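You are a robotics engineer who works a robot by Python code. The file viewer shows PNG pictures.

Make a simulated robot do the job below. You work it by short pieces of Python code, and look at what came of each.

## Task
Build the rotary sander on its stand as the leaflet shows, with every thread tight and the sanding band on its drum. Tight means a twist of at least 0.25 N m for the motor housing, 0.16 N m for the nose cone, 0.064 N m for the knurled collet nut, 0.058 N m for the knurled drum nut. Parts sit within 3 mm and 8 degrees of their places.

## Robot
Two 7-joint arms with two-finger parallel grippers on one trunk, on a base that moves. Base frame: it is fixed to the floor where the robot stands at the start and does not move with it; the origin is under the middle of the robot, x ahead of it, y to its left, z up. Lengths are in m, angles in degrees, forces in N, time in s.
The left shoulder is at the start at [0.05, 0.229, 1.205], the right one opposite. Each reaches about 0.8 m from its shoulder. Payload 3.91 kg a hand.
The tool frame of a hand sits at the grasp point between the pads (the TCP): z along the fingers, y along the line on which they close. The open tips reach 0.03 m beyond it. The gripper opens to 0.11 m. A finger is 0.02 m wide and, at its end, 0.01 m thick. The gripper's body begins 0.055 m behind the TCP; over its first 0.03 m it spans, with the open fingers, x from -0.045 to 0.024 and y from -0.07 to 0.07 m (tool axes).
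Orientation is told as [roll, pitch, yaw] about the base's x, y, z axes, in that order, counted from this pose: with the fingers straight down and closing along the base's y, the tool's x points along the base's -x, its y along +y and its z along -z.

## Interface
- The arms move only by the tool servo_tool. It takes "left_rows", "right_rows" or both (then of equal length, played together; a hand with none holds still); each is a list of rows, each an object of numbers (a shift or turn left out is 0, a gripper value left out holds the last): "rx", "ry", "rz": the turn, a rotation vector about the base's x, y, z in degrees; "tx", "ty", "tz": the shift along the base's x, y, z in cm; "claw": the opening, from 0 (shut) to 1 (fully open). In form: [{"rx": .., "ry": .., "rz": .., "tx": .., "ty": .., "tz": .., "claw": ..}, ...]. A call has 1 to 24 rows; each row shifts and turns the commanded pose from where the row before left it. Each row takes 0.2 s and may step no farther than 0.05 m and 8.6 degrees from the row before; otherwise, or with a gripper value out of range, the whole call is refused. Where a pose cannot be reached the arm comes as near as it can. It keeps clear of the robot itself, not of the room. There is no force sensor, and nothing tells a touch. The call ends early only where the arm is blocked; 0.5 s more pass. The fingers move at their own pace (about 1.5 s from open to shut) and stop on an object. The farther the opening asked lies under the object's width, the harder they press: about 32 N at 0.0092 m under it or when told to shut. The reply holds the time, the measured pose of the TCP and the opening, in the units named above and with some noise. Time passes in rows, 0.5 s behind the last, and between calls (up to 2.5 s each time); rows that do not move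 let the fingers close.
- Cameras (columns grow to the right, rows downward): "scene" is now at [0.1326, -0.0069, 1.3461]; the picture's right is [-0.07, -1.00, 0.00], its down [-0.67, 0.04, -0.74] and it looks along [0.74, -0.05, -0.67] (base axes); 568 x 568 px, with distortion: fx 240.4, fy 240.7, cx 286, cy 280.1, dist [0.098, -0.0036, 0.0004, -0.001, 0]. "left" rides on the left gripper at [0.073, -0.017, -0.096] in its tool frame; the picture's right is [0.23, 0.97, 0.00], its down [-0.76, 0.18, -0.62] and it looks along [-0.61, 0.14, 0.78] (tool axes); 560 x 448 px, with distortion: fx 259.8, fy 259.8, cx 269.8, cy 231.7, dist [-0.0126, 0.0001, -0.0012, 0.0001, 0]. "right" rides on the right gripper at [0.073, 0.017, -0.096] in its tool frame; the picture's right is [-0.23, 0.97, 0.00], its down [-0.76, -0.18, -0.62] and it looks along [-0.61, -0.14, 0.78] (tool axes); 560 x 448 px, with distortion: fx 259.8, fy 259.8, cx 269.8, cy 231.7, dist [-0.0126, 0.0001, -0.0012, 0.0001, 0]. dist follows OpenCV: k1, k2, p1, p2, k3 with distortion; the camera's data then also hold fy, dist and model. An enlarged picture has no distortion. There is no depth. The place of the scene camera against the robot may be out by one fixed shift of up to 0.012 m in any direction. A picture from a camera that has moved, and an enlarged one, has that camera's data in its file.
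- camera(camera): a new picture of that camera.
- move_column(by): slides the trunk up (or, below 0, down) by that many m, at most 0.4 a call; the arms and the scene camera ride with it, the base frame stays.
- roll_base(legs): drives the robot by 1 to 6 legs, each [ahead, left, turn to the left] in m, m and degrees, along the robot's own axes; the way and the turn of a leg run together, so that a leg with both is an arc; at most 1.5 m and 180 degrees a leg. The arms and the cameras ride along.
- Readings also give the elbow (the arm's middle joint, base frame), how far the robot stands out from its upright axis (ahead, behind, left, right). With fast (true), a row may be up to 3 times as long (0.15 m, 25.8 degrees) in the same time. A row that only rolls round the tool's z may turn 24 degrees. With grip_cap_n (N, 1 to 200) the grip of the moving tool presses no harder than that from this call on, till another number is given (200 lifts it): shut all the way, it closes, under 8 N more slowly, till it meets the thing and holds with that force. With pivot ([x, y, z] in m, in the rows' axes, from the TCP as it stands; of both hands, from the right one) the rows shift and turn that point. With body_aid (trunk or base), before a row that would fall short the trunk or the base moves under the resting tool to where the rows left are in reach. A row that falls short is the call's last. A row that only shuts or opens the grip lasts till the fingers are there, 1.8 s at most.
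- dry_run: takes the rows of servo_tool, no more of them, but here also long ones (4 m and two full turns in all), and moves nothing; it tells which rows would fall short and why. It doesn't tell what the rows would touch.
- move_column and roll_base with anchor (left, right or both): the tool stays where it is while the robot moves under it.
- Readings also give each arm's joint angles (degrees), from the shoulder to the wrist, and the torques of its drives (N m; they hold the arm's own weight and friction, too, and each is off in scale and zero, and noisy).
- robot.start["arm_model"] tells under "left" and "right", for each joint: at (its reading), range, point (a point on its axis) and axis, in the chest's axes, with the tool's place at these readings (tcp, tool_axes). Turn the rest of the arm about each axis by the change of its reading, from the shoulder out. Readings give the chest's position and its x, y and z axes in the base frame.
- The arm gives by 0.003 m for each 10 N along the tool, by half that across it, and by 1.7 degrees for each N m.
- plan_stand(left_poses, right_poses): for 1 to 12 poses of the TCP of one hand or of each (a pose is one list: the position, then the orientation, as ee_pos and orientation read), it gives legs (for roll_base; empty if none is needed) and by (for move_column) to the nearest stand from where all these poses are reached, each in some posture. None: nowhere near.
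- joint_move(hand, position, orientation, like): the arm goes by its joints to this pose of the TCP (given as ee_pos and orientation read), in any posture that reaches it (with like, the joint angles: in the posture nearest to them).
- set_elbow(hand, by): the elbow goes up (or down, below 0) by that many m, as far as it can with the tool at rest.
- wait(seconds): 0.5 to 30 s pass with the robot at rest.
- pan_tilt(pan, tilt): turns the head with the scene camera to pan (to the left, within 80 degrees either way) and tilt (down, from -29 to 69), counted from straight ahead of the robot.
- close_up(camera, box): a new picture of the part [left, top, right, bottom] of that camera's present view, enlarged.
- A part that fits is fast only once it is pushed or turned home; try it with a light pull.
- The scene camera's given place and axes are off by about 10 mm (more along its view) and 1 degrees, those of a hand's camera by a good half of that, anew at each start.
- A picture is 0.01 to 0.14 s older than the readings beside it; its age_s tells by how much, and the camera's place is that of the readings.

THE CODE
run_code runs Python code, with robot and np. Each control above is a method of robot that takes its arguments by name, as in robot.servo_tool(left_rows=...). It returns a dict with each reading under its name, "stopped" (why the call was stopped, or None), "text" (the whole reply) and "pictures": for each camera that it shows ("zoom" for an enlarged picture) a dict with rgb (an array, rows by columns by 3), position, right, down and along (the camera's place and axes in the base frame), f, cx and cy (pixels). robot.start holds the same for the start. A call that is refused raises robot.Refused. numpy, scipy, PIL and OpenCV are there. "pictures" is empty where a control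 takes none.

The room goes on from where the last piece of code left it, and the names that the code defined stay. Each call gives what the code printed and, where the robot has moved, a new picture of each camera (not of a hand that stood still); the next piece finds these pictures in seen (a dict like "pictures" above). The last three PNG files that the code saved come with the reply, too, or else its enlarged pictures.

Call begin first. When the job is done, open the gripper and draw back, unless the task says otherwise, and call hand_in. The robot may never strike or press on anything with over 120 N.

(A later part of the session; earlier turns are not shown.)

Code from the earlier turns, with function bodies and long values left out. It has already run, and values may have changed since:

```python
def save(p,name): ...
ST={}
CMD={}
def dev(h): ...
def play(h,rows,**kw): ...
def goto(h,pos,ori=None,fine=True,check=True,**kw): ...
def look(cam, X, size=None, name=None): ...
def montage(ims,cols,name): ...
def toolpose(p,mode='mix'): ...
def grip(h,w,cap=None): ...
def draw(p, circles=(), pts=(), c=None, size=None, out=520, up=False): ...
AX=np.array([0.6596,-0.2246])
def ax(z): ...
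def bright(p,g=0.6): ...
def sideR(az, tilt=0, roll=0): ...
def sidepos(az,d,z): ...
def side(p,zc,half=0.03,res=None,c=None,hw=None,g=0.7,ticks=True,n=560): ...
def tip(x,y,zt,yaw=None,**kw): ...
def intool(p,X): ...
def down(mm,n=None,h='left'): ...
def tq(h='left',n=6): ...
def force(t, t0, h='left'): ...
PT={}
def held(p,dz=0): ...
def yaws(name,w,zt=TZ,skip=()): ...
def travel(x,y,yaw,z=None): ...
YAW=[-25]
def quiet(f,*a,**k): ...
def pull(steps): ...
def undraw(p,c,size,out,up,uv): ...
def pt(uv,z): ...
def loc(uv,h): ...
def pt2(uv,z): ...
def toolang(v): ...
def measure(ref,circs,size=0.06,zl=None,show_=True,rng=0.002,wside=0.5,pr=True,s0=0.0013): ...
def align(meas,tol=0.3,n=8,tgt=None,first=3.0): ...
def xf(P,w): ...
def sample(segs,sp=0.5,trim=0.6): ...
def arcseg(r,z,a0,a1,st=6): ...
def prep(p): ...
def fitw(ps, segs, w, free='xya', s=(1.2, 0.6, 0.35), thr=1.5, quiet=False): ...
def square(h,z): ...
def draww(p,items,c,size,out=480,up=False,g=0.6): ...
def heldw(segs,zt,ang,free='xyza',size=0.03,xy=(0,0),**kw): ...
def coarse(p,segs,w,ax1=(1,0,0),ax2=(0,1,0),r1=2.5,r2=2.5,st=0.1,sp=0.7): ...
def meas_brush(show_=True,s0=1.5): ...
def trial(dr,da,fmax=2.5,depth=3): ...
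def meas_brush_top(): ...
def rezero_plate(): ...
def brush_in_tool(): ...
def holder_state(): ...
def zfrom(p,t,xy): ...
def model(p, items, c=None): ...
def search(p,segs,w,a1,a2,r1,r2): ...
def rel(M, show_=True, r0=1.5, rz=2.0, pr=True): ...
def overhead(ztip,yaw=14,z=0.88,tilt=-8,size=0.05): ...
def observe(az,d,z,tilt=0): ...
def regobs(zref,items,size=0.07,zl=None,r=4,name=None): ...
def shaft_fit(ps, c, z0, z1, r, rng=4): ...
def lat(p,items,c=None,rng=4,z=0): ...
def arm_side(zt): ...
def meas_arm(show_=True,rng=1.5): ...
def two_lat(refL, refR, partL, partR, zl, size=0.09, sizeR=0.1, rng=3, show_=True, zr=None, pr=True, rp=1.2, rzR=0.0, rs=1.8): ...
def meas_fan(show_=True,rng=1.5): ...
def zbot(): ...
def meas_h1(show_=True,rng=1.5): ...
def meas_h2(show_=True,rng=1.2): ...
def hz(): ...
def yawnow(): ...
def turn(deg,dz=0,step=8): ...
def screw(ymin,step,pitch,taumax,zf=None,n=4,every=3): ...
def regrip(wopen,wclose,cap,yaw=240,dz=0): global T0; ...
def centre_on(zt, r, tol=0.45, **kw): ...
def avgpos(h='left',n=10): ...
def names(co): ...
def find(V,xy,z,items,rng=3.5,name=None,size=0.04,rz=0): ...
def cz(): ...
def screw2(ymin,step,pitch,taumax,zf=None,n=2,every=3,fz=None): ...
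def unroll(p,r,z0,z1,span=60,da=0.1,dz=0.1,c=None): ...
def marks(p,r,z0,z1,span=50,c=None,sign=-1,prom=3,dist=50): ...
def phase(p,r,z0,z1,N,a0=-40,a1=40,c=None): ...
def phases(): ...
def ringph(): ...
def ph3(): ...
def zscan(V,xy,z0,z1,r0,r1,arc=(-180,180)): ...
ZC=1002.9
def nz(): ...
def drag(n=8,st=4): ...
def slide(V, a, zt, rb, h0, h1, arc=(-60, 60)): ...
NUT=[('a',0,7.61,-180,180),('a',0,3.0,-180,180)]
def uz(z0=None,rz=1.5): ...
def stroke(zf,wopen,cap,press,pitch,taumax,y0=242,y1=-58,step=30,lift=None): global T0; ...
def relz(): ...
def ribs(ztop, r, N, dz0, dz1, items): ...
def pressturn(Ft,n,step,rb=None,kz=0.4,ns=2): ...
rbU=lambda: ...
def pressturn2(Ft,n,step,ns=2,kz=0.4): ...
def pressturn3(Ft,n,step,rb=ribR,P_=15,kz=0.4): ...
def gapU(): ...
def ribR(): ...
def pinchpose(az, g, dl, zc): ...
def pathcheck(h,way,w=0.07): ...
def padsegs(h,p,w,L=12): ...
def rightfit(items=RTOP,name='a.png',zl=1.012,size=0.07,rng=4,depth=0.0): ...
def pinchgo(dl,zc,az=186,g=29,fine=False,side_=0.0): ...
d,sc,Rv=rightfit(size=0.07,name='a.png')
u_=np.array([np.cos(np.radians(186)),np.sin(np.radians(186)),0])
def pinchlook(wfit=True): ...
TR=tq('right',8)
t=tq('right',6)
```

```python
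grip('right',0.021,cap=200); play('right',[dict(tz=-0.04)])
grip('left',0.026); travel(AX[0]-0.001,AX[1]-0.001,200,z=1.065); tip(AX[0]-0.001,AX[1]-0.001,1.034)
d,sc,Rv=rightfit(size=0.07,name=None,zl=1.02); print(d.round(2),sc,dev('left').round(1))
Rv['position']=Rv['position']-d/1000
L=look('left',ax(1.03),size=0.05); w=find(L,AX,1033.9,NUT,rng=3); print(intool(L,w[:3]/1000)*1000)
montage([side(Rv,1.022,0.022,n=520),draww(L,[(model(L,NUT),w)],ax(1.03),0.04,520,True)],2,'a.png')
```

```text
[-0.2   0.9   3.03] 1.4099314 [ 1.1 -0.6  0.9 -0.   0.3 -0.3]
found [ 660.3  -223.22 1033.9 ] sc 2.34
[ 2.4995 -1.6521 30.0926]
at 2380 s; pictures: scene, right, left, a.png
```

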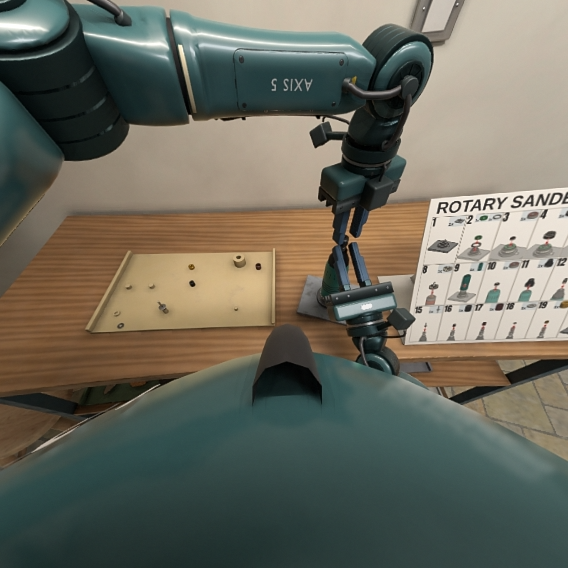

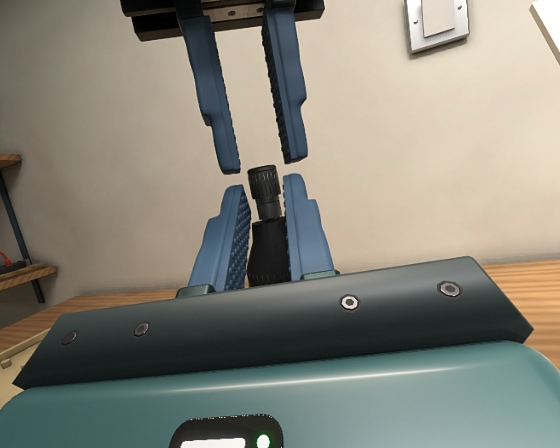

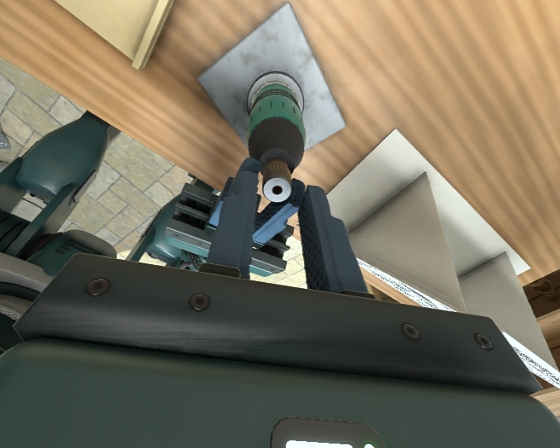

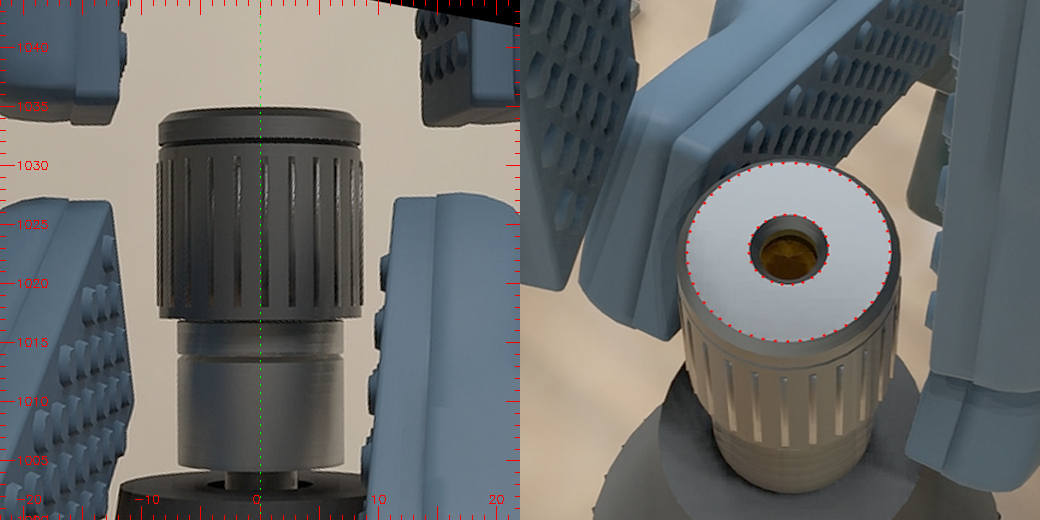

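```python
play('left',[dict(tx=-0.03,ty=0.22)]); turn(30,step=15); down(4.5,2); T0=tq(n=20)
print(grip('left',0.0,cap=22),force(tq(n=4),T0).round(1))
TR=tq('right',6); print(grip('right',0.0,cap=8)); print(force(tq('right',4),TR,'right').round(1),force(tq(n=4),T0).round(1))
print(grip('right',0.0,cap=200)); print(force(tq('right',4),TR,'right').round(1),force(tq(n=4),T0).round(1))
Rv=look('right',ax(1.018),size=0.06); Rv['position']=Rv['position']-d/1000; L=look('left',ax(1.02),size=0.05)
montage([side(Rv,1.02,0.02,n=520),draw(bright(L),c=ax(1.02),size=0.04,out=520,up=True)],2,'a.png')
```

```text
0.0158 [ 0.2 -0.1 -0.1]
0.0138
[-0.3  2.5 -0.5] [ 1.  -2.5 -0.4]
0.0123
[-2.3  2.6 -1.1] [ 2.8 -2.6 -0.7]
at 2399 s; pictures: scene, right, left, a.png
```

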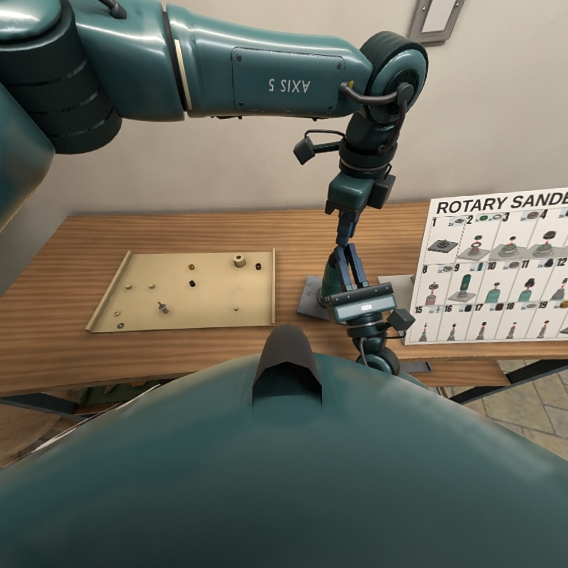

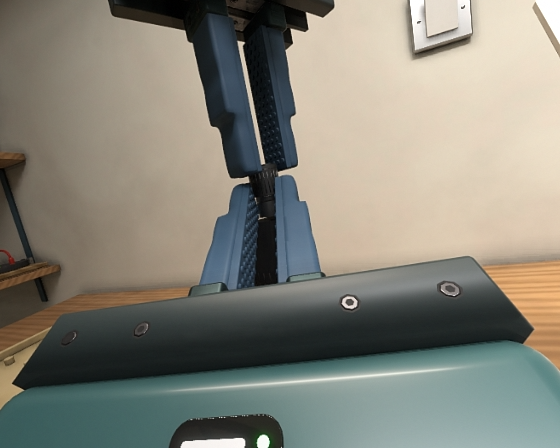

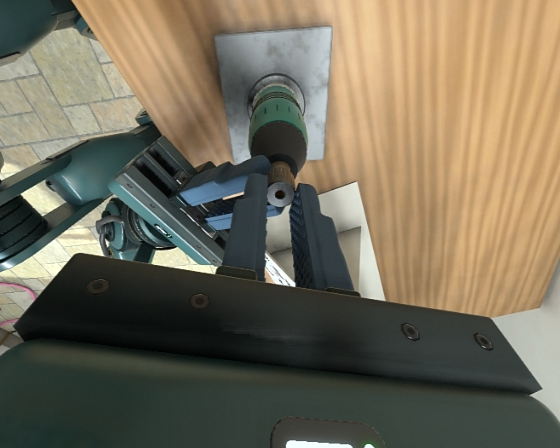

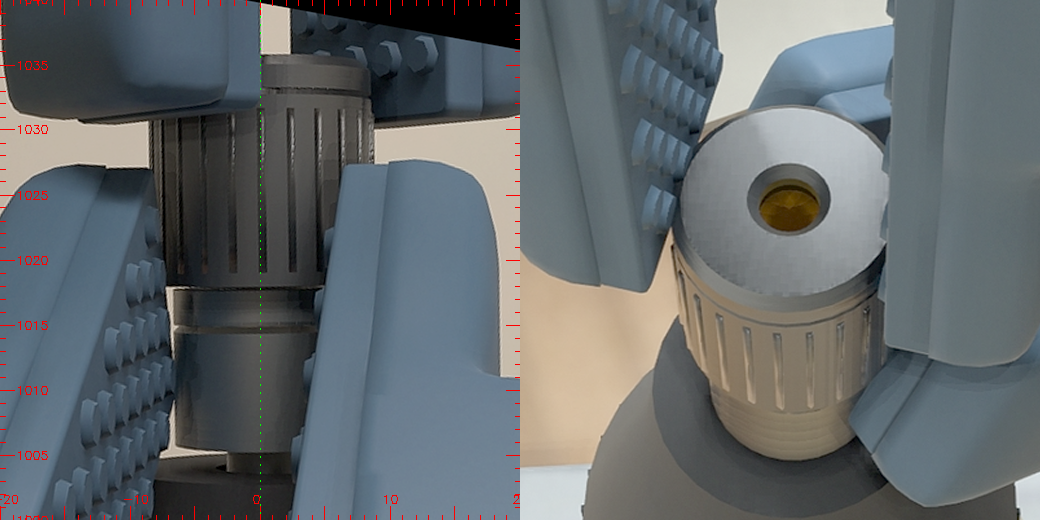

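```python
grip('right',0.020,cap=200); play('left',[dict(ty=-0.03,tz=0.2)]); print(force(tq(n=4),T0).round(1)); T0=tq(n=20)
TR=tq('right',6); print(grip('right',0.0,cap=8)); print(force(tq('right',4),TR,'right').round(1),force(tq(n=4),T0).round(1))
def pinchview():
    Rv=look('right',ax(1.018),size=0.06); Rv['position']=Rv['position']-d/1000; L=look('left',ax(1.02),size=0.05)
    return [side(Rv,1.02,0.02,n=520),draw(bright(L),c=ax(1.02),size=0.04,out=520,up=True)]
v1=pinchview()
print(grip('right',0.0,cap=200)); print(force(tq('right',4),TR,'right').round(1),force(tq(n=4),T0).round(1))
montage(v1+pinchview(),2,'a.png')
```

```text
[ 0.   0.1 -2.5]
0.0137
[-0.3  1.3 -0. ] [ 0.5 -1.2 -0.1]
0.0131
[-0.1  0.9  0.3] [ 0.6 -0.7 -0.3]
at 2416 s; pictures: scene, a.png
```

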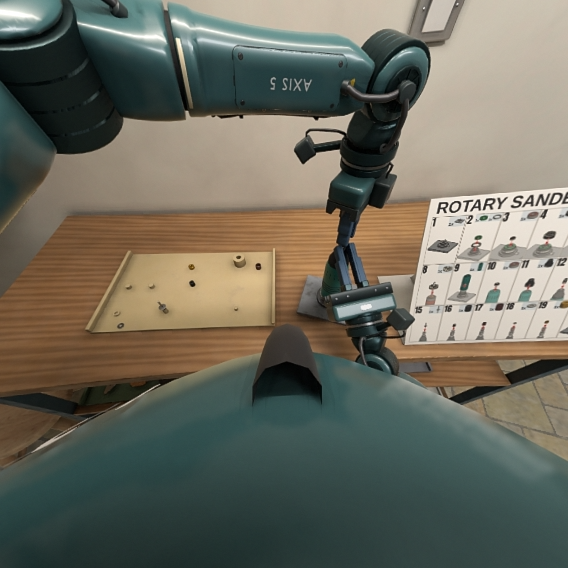

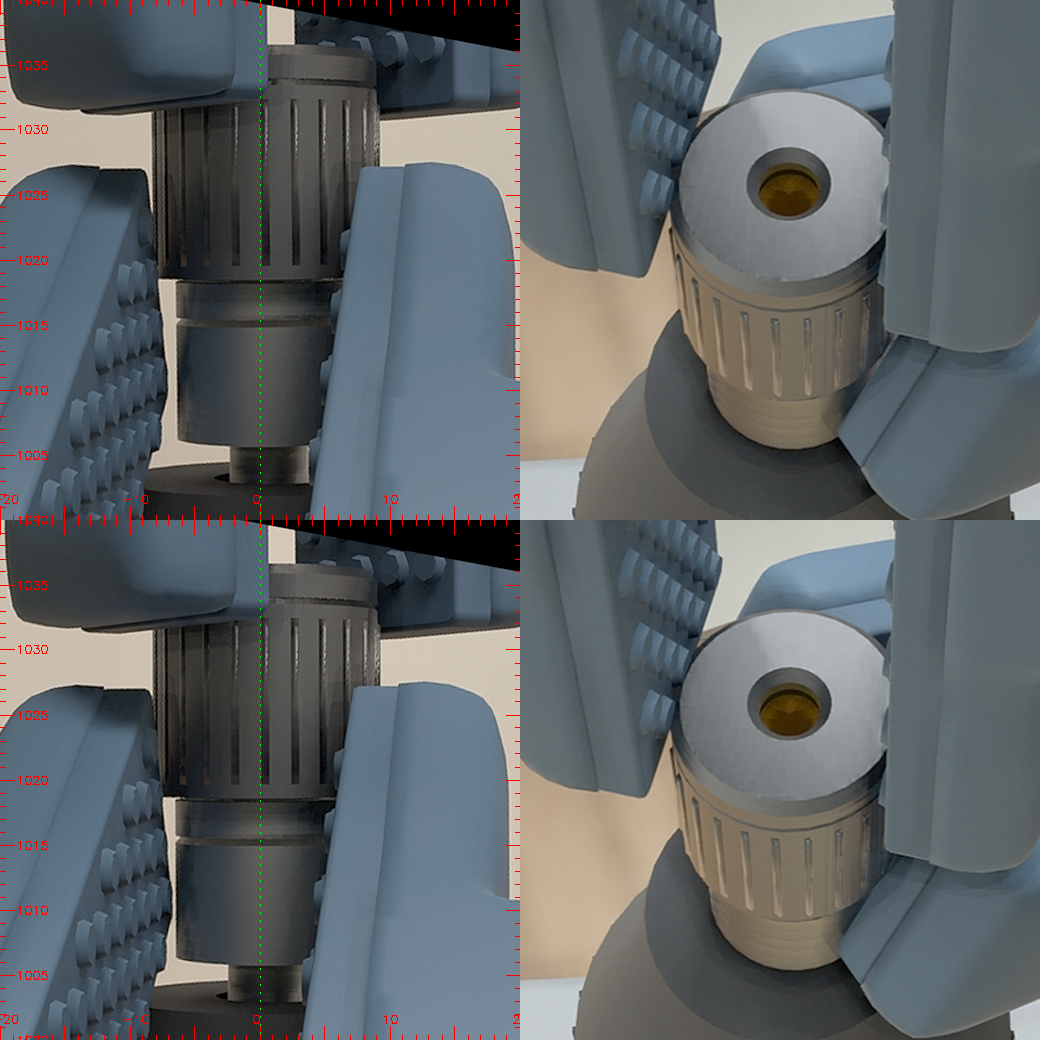

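```python
grip('right',0.020,cap=200); play('right',[dict(tz=-0.11)])
TR=tq('right',6); print(grip('right',0.0,cap=8)); print(force(tq('right',4),TR,'right').round(1),force(tq(n=4),T0).round(1))
print(grip('right',0.0,cap=200)); print(force(tq('right',4),TR,'right').round(1),force(tq(n=4),T0).round(1),dev('right').round(1))
montage(pinchview(),2,'a.png')
```

```text
0.0139
[0.  0.5 0.3] [-0.3 -1.7  0.3]
0.0134
[0.1 0.3 0.3] [-0.5 -1.8  1.1] [ 0.8 -1.   0.1 -0.1  0.3 -0.1]
at 2425 s; pictures: scene, a.png
```

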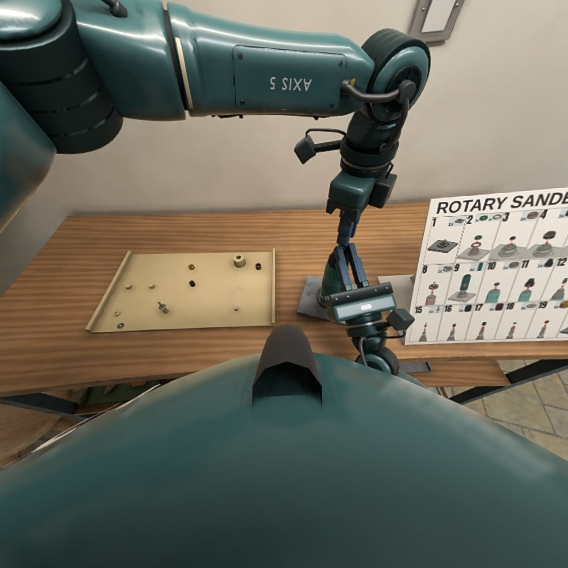

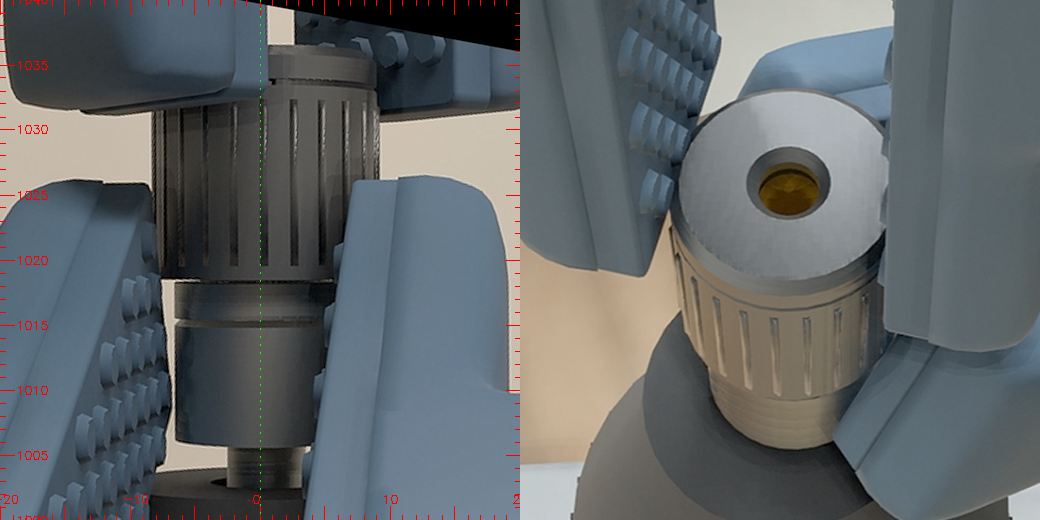

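```python
def strips():
    Rv=look('right',ax(1.018),size=0.04); Rv['position']=Rv['position']-d/1000; f=AX-Rv['position'][:2]; f/=np.linalg.norm(f); e=np.array([f[1],-f[0],0])
    w,sc=search(Rv,model(Rv,[('s',1028,1030.5,8.62),('a',1018.5,8.5,-50,10)]),np.r_[AX*1000,0,0],e,(0,0,1),1.5,1.0); c=w[:2]/1000
    A,i1=unroll(Rv,8.6,1021+w[2],1026+w[2],span=60,da=0.2,dz=0.1,c=c); A,i2=unroll(Rv,6.95,1013+w[2],1018+w[2],span=60,da=0.2,dz=0.1,c=c)
    im=np.vstack([i1[:25],i2]); return phase(Rv,8.6,1021+w[2],1027+w[2],24,-45,25,c=c),np.clip(255*(im/255.)**0.7*1.3,0,255).astype(np.uint8)
p0,im0=strips(); IM=[im0]; out=[]; TA=[]
for i in range(10):
    turn(-3); s=[ST['left_joint torques'][6]-T0[6],tq(n=1)[6]-T0[6]]; p1,im=strips(); IM.append(im); TA.append(s)
    out.append('%.2f,%.2f/%.1f'%(*s,(p1-p0+10)%15-10)); p0=p1
    if np.mean(np.array(TA)[-2:,0])<-0.2: break
print(' '.join(out),np.mean(TA,0).round(3)); print(force(tq(n=3),T0).round(1),ST['right_gripper_width'])
save(np.vstack(IM),'a.png')
```

```text
-0.22,-0.15/-0.2 [-0.217 -0.147]
[-0.4 -3.2  1.6] 0.0134
at 2427 s; pictures: scene, a.png
```

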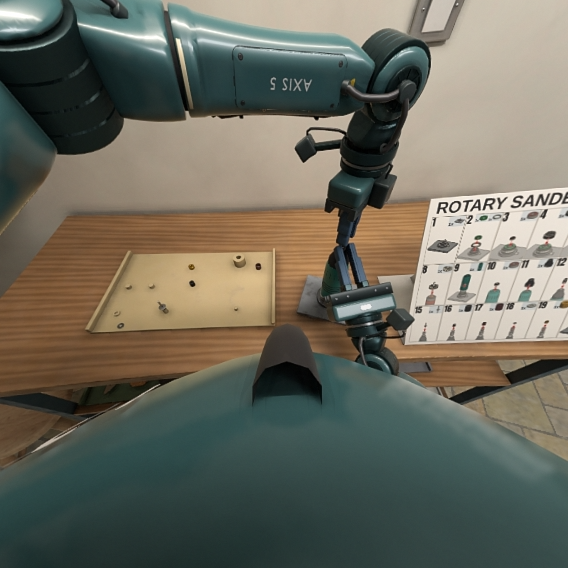

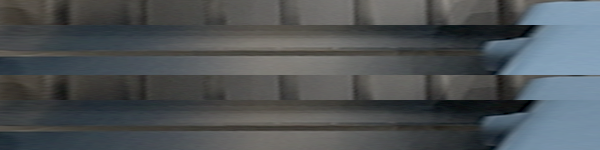

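```python
out=[]; TA=[]; IM=[im]
print(np.round([tq(n=1)[6]-T0[6] for _ in range(6)],2))
for i in range(6):
    turn(-3); s=[ST['left_joint torques'][6]-T0[6],tq(n=1)[6]-T0[6],tq(n=1)[6]-T0[6]]; p1,im=strips(); IM.append(im); TA.append(s)
    out.append('%.2f,%.2f,%.2f/%.1f'%(*s,(p1-p0+10)%15-10)); p0=p1
    if s[0]<-0.32: break
print(' '.join(out),np.mean(TA,0).round(3)); print(force(tq(n=3),T0).round(1),ST['right_gripper_width'],ST['left_gripper_width'])
save(np.vstack(IM),'a.png'); montage(pinchview(),2,'b.png')
```

```text
[-0.11 -0.14 -0.08 -0.14 -0.1  -0.11]
-0.18,-0.17,-0.18/-0.0 -0.20,-0.19,-0.16/-0.1 -0.16,-0.14,-0.15/-0.0 -0.14,-0.12,-0.17/0.1 -0.16,-0.08,-0.07/-0.1 -0.13,-0.08,-0.12/0.8 [-0.159 -0.127 -0.139]
[-0.3  0.1  1.9] 0.0134 0.0163
at 2437 s; pictures: scene, left, a.png, b.png
```

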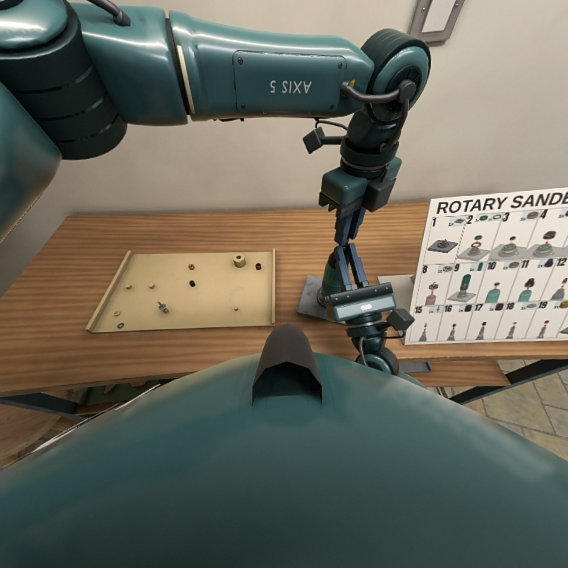

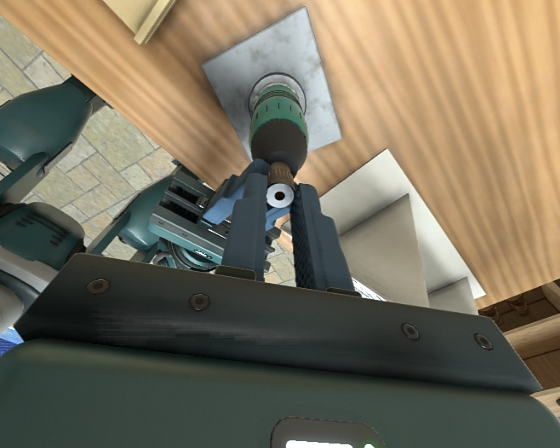

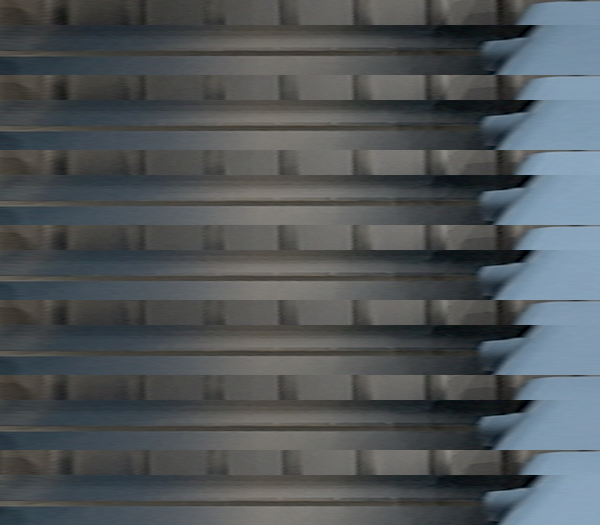

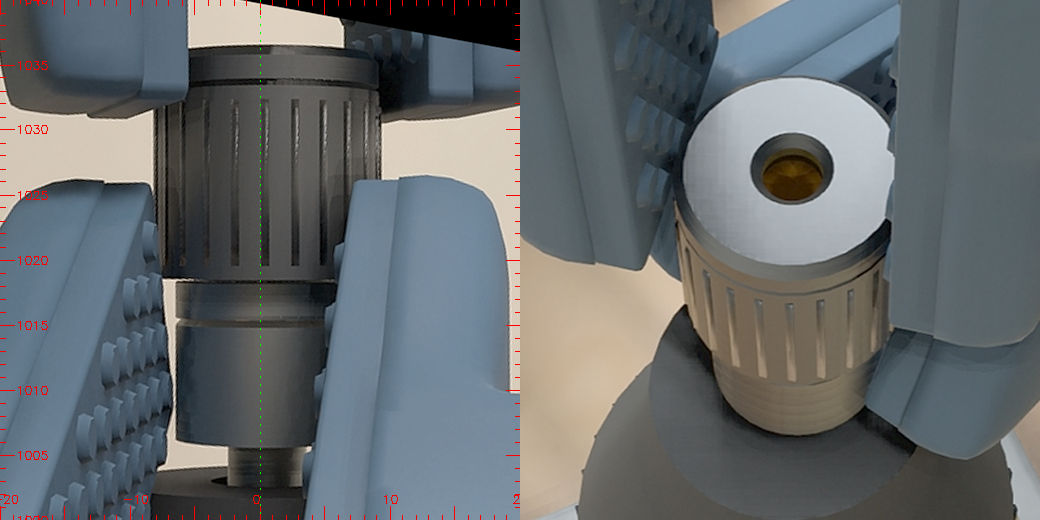

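```python
turn(1); grip('right',0.020,cap=200); Tk=tq(n=6)
for i in range(2):
    down(-1.0,1); F=force(tq(n=4),Tk); print(F.round(1))
    if F[2]<-3: break
play('right',[dict(tz=0.06)])
T0=tq(n=20); TR=tq('right',6); print(grip('right',0.0,cap=8)); print(force(tq('right',4),TR,'right').round(1),force(tq(n=4),T0).round(1))
print(grip('right',0.0,cap=200)); print(force(tq('right',4),TR,'right').round(1),force(tq(n=4),T0).round(1),dev('right').round(1))
montage(pinchview(),2,'a.png')
```

```text
[-0.1  0.   0.3]
[-0.   0.   0.1]
0.0133
[-0.8  0.3 -0.2] [ 0.4 -0.2  0.5]
0.0126
[-0.8 -0.1 -0.2] [ 0.7 -0.1  0.4] [ 1.1 -1.1 -1.  -0.   0.2 -0.1]
at 2458 s; pictures: scene, a.png
```

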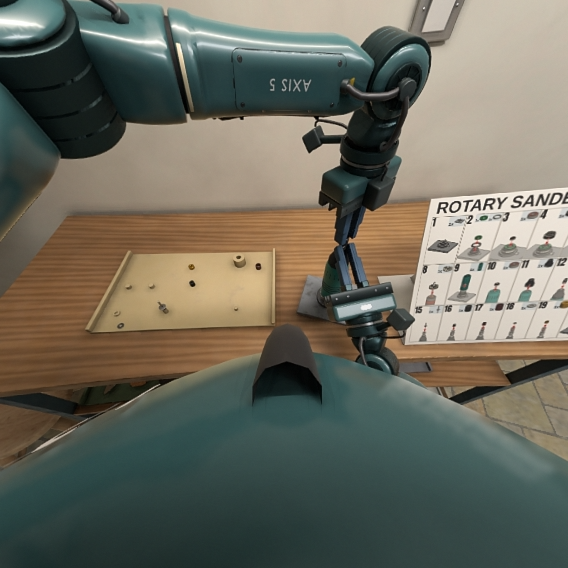

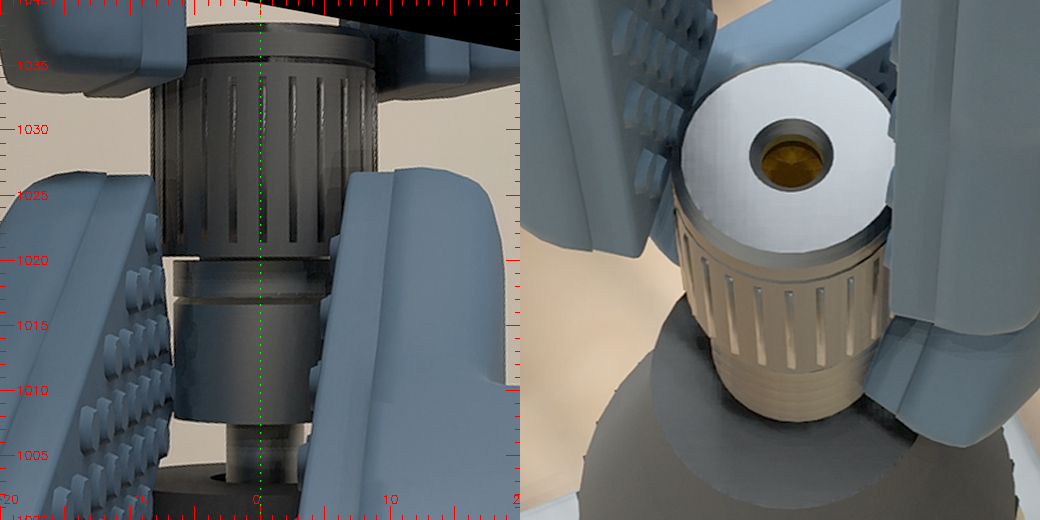

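```python
def strips(dz=1.85):
    Rv=look('right',ax(1.02),size=0.04); Rv['position']=Rv['position']-d/1000; f=AX-Rv['position'][:2]; f/=np.linalg.norm(f); e=np.array([f[1],-f[0],0])
    w,sc=search(Rv,model(Rv,[('s',1026.5,1029.5,8.62),('a',1018.5,8.5,-50,10)]),np.r_[AX*1000,dz,0],e,(0,0,1),1.5,1.0); c=w[:2]/1000
    A,i1=unroll(Rv,8.6,1021+w[2],1026+w[2],span=60,da=0.2,dz=0.1,c=c); A,i2=unroll(Rv,6.95,1013+w[2],1018+w[2],span=60,da=0.2,dz=0.1,c=c)
    im=np.vstack([i1[:25],i2]); return phase(Rv,8.6,1021+w[2],1027+w[2],24,-45,25,c=c),np.clip(255*(im/255.)**0.7*1.3,0,255).astype(np.uint8)
def twist(n,step=3,lim=0.3):
    p0,im0=strips(); IM=[im0]; out=[]; TA=[]
    for i in range(n):
        turn(-step); s=[ST['left_joint torques'][6]-T0[6],tq(n=1)[6]-T0[6],tq(n=1)[6]-T0[6]]; p1,im=strips(); IM.append(im); TA.append(s)
        out.append('%.2f/%.1f'%(np.mean(s),(p1-p0+10)%15-10)); p0=p1
        if np.mean(s)<-lim: break
    print(' '.join(out),np.mean(TA,0).round(3)); print(force(tq(n=3),T0).round(1),ST['right_gripper_width'],ST['left_gripper_width'],YAW)
    save(np.vstack(IM),'a.png')
twist(10)
```

```text
0.05/-2.6 -0.04/-2.6 -0.10/-2.5 -0.12/-1.7 -0.08/-0.2 -0.10/0.2 -0.04/-0.3 -0.12/-0.2 -0.08/-0.8 -0.11/-0.5 [-0.098 -0.072 -0.056]
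[ 0.2  0.8 -0.6] 0.0124 0.0155 [180]
at 2471 s; pictures: scene, left, a.png
```

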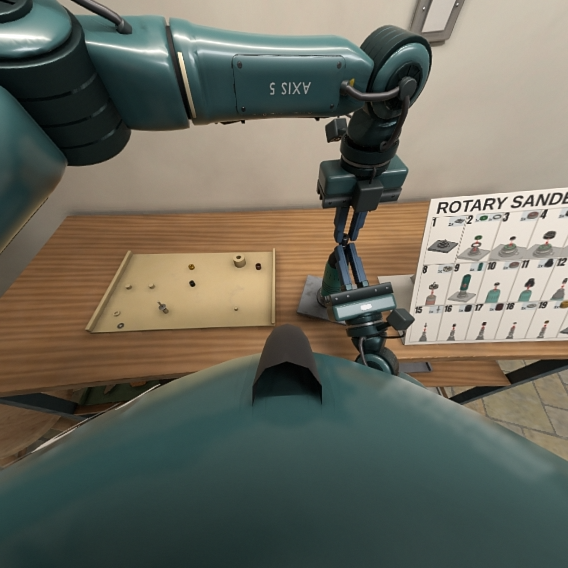

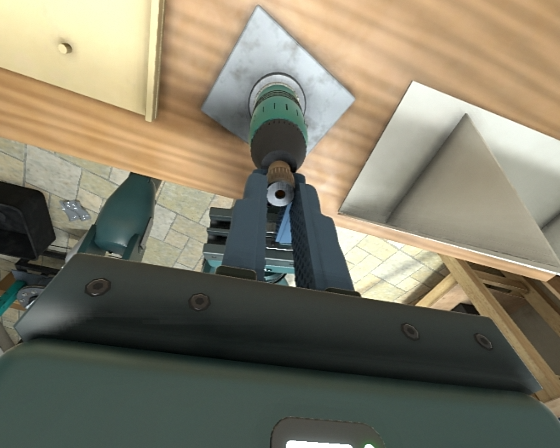

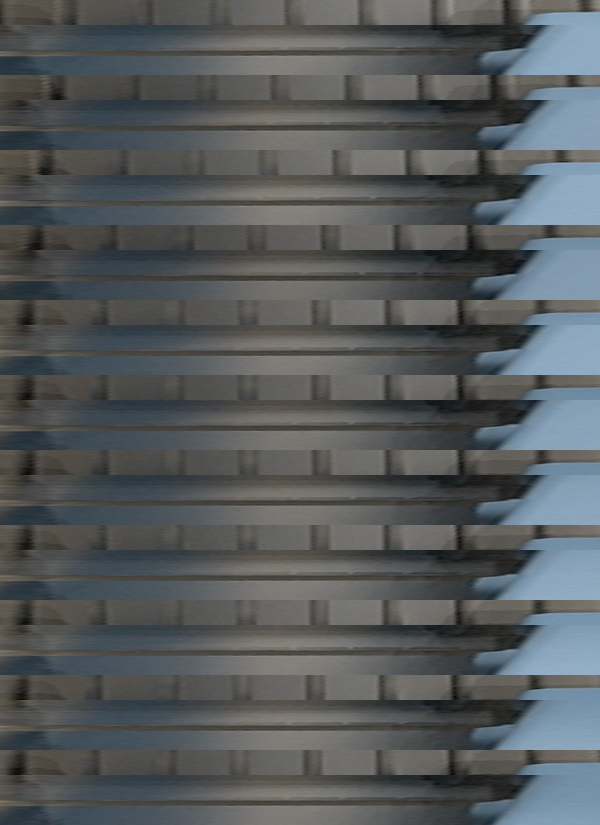

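```python
print(grip('left',0.0,cap=200)); twist(12,3,0.2)
montage(pinchview(),2,'b.png')
```

```text
0.0157
-0.12/-3.2 -0.15/-0.8 -0.12/-2.2 -0.17/-2.8 -0.12/-2.2 -0.11/-2.9 -0.06/-3.1 0.00/-3.0 -0.13/-3.3 -0.04/3.7 -0.00/-0.0 -0.03/-4.1 [-0.098 -0.09  -0.075]
[ 8.8  4.  -0.5] 0.0002 0.0157 [144]
at 2487 s; pictures: scene, right, left, a.png, b.png
```

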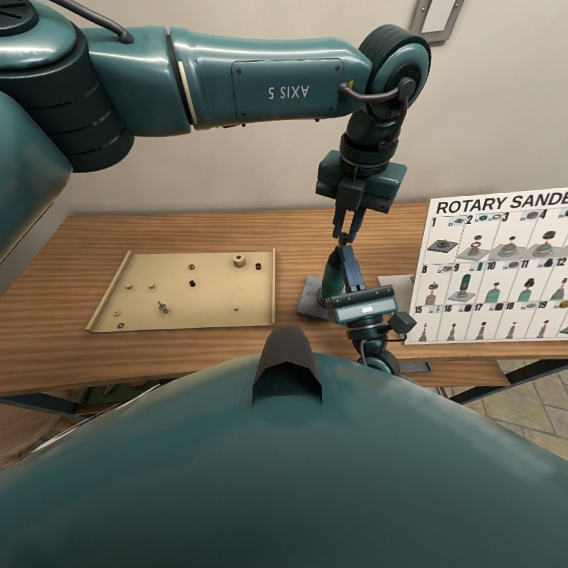

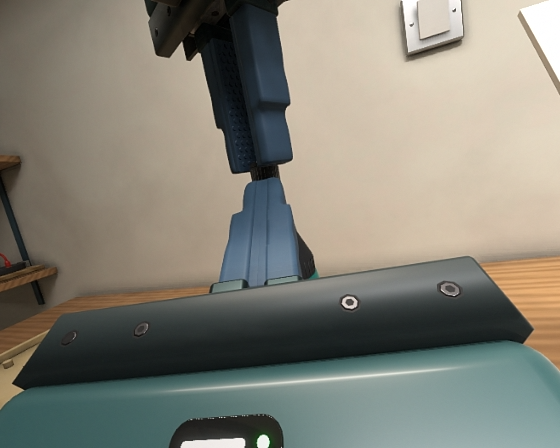

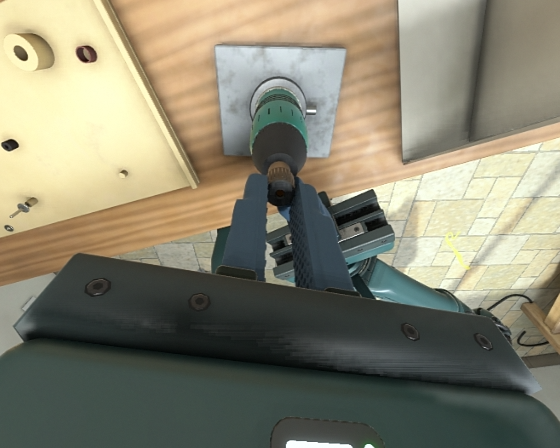

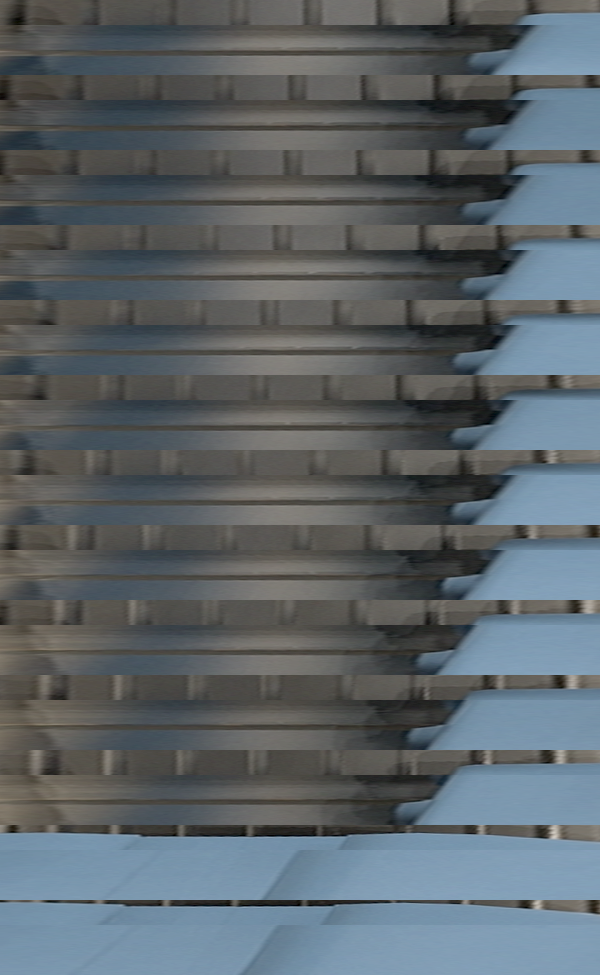

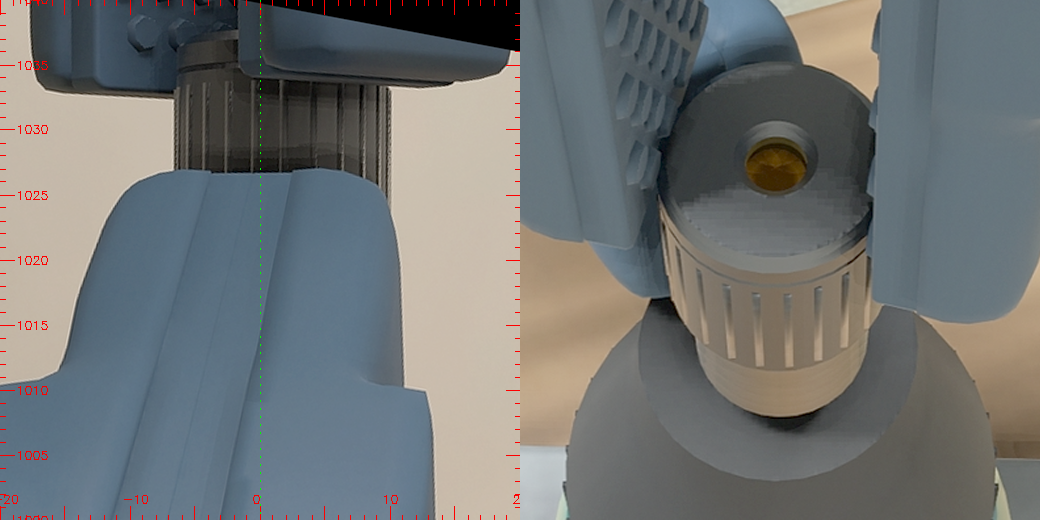

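```python
play('right',[dict(tx=float(u_[0]*0.6),ty=float(u_[1]*0.6))]*3); print(force(tq(n=4),T0).round(1))
grip('right',0.05,cap=200)
out=[]
for i in range(7):
    down(1,1); F=force(tq(n=3),T0); out.append(F.round(1))
    if F[2]>5: break
print(out); down(-1.2,1); grip('left',0.028); play('left',[dict(tz=1.5)]*2)
d2,sc,Rv=rightfit(size=0.07,name=None,zl=1.015); print(d2.round(2),sc); Rv['position']=Rv['position']-d2/1000
save(side(Rv,1.015,0.025),'a.png'); print(dev('left').round(1))
```

```text
[2.2 2.3 0.2]
[array([1.7, 2.9, 0.4]), array([ 0.7,  1.6, -0. ]), array([2.2, 2.6, 0.3]), array([1.5, 3.1, 4. ]), array([2.3, 2.3, 5.5])]
[-0.09  0.44  3.63] 1.0957748
[-1.3 -1.1  2.2  0.3  0.3 -0.8]
at 2499 s; pictures: scene, right, left, a.png
```

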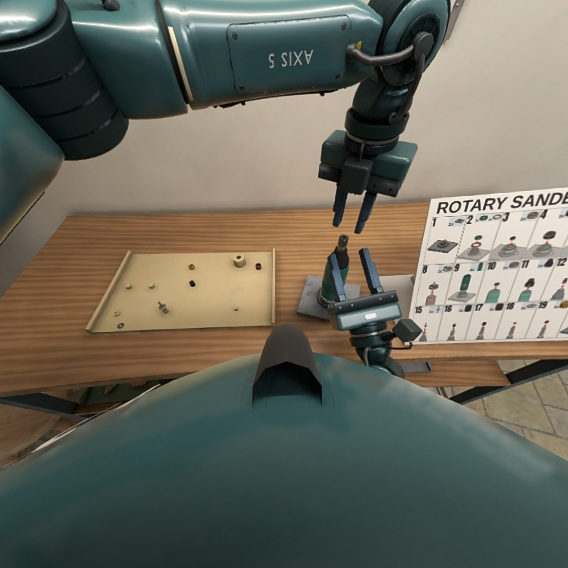

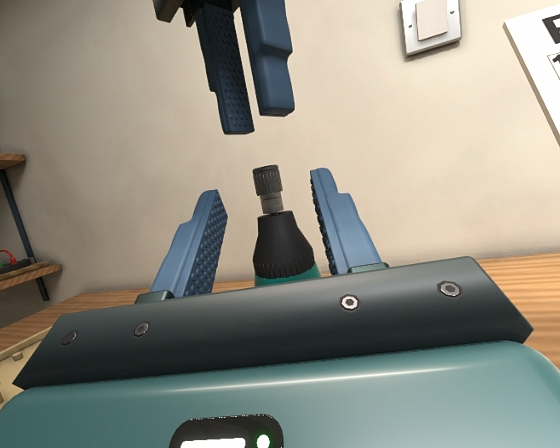

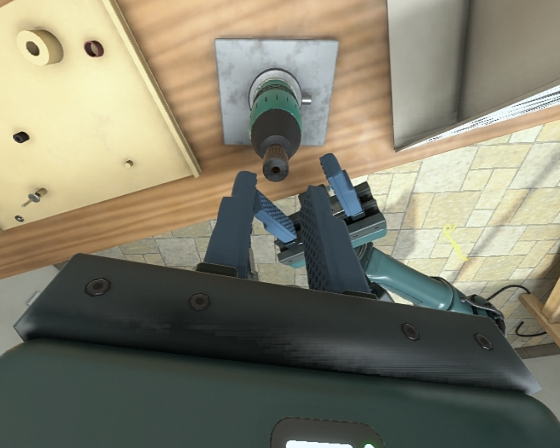

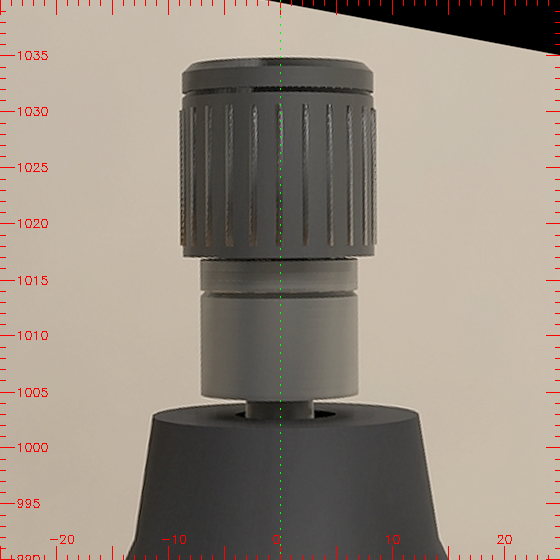

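```python
TOP=1.035; SAFE=1.085
dl=dev('left'); CMD['left'][0]+=np.r_[dl[0]*0.6,dl[1]*0.6,dl[2]-0.9]/1000
grip('right',0.07)
way=[pinchpose(186,29,0.05,1.012),(sidepos(194,0.09,1.045),sideR(194,-20))]
pathcheck('right',way)
yaws('mandrel',0.026,zt=0.85)
x,y=PT['mandrel'][:2]; travel(x,y,26); tip(x,y,0.89); print(dev('left').round(1))
V=look('left',np.r_[x,y,0.85],size=0.08); save(draw(bright(V),c=np.r_[x,y,0.85],size=0.055,up=True,out=640),'a.png')
```

```text
[ 0.049  0.054  0.012 -0.   ] [ -17.   29.  -37.  121. -127.  -41.  -50.]
[ 0.054  0.081  0.032 -0.   ] [ -24.   33.  -25.  136. -110.  -21.  -58.]
mandrel -30:64peg2 -15:66peg2 0:63drum 15:60drum 30:58drum 45:59drum 60:60drum 75:58drum 90:59drum 105:63drum 120:66peg2 135:64peg2 150:64peg2 165:66peg2 180:63drum 195:60drum 210:58drum 225:59drum 240:60drum 255:58drum 270:59drum
[ 0.7 -3.   0.1  0.1 -0.6 -0.6]
at 2506 s; pictures: scene, right, left, a.png
```

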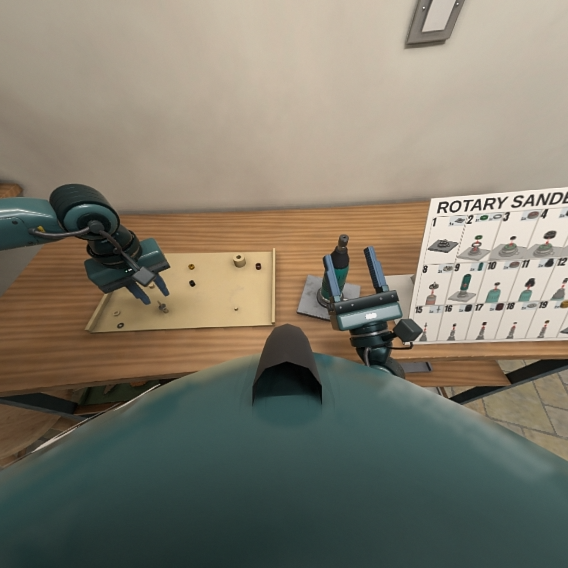

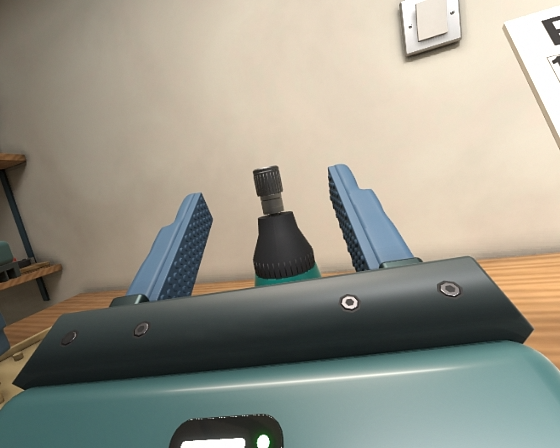

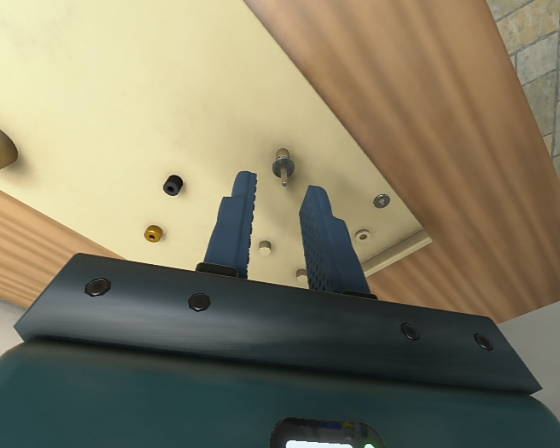

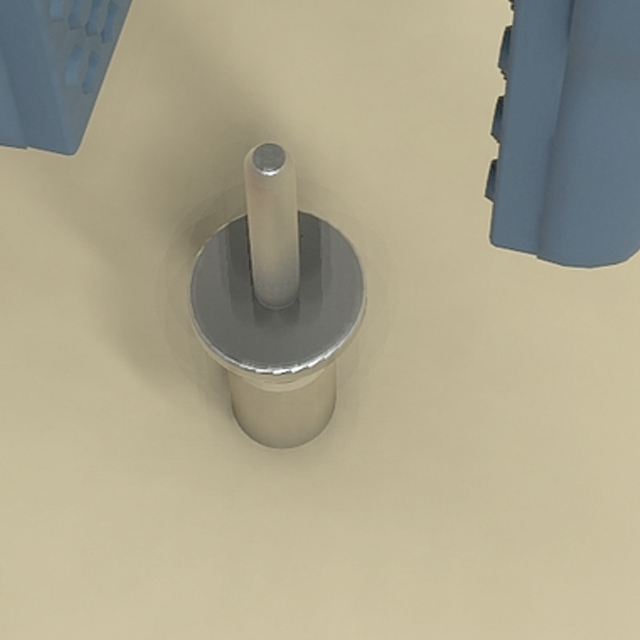

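```python
for p1,Rb in way[:1]: goto('right',p1,Rb,fine=False)
observe(194,0.09,1.045,-20)
UR=[('a',0,11.8,-100,100),('s',3,12,6.95),('s',16,26,8.62),('a',31,7.61,-180,180)]
Rv=regobs(ZC,UR,size=0.07,zl=1018,r=3,name='c.png')
CMD['left'][0][:2]+=[0.0005,-0.002]
def tri(ps,uvs):
    A=np.zeros((3,3)); b=np.zeros(3)
    for p,X in zip(ps,uvs):
        dd=X[:3]-p['position']; dd/=np.linalg.norm(dd); M=np.eye(3)-np.outer(dd,dd); A+=M; b+=M@p['position']
    return np.linalg.solve(A,b)
PS=[];TP=[];FL=[];SB=[]
for yw in (26,116,206):
    travel(x,y,yw,z=0.885); V=look('left',np.r_[x,y,0.85],size=0.06); PS.append(V)
    w=find(V,(x,y),826.5,[('a',0,4.9,-80,80),('s',1,9,4.9)],rng=5); SB.append(w[:3]/1000); xx,yy=w[:2]/1000
    w=find(V,(xx,yy),851,[('a',0,7.1,-150,150),('s',2,16,2.0)],rng=4); FL.append(w[:3]/1000)
    w=find(V,w[:2]/1000,873,[('a',0,1.35,-180,180),('s',-16,-3,2.0)],rng=4); TP.append(w[:3]/1000)
ims=[draww(V,[(model(V,[('a',0,4.9,-80,80)],a_),np.r_[a_*1000,0]),(model(V,[('a',0,7.1,-150,150)],b_),np.r_[b_*1000,0]),(model(V,[('a',0,1.35,-180,180)],c_2),np.r_[c_2*1000,0])],np.r_[x,y,0.85],0.045,420,True) for V,a_,b_,c_2 in zip(PS,SB,FL,TP)]
montage(ims,3,'a.png'); print([(tri(PS,Z)*1000).round(2) for Z in (SB,FL,TP)])
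```

```text
right [0.5726, -0.2475, 1.0439] [-179.5, 70.5, 14.3] w 0.0697 q [-24.7, 33.4, -24.3, 136.1, -108.4, -21.0, -59.1] t 2508.2
clear [0.062 0.126 0.05 ]
observer shift [ 0.18 -0.52  1.55] sc 1.53
found [685.8  170.65 826.5 ] sc 1.02
found [685.22 170.1  851.  ] sc 1.58
found [686.05 170.88 873.  ] sc 1.66
found [685.2 170.8 826.5] sc 1.23
found [685.47 170.55 851.  ] sc 1.39
found [685.1  171.05 873.  ] sc 1.45
found [685.5  170.35 826.5 ] sc 1.19
found [685.42 170.28 851.  ] sc 1.85
found [685.25 170.15 873.  ] sc 1.91
[array([685.56, 170.52, 827.22]), array([685.38, 170.33, 850.89]), array([685.6 , 170.52, 874.1 ])]
at 2516 s; pictures: scene, right, left, c.png, a.png
```

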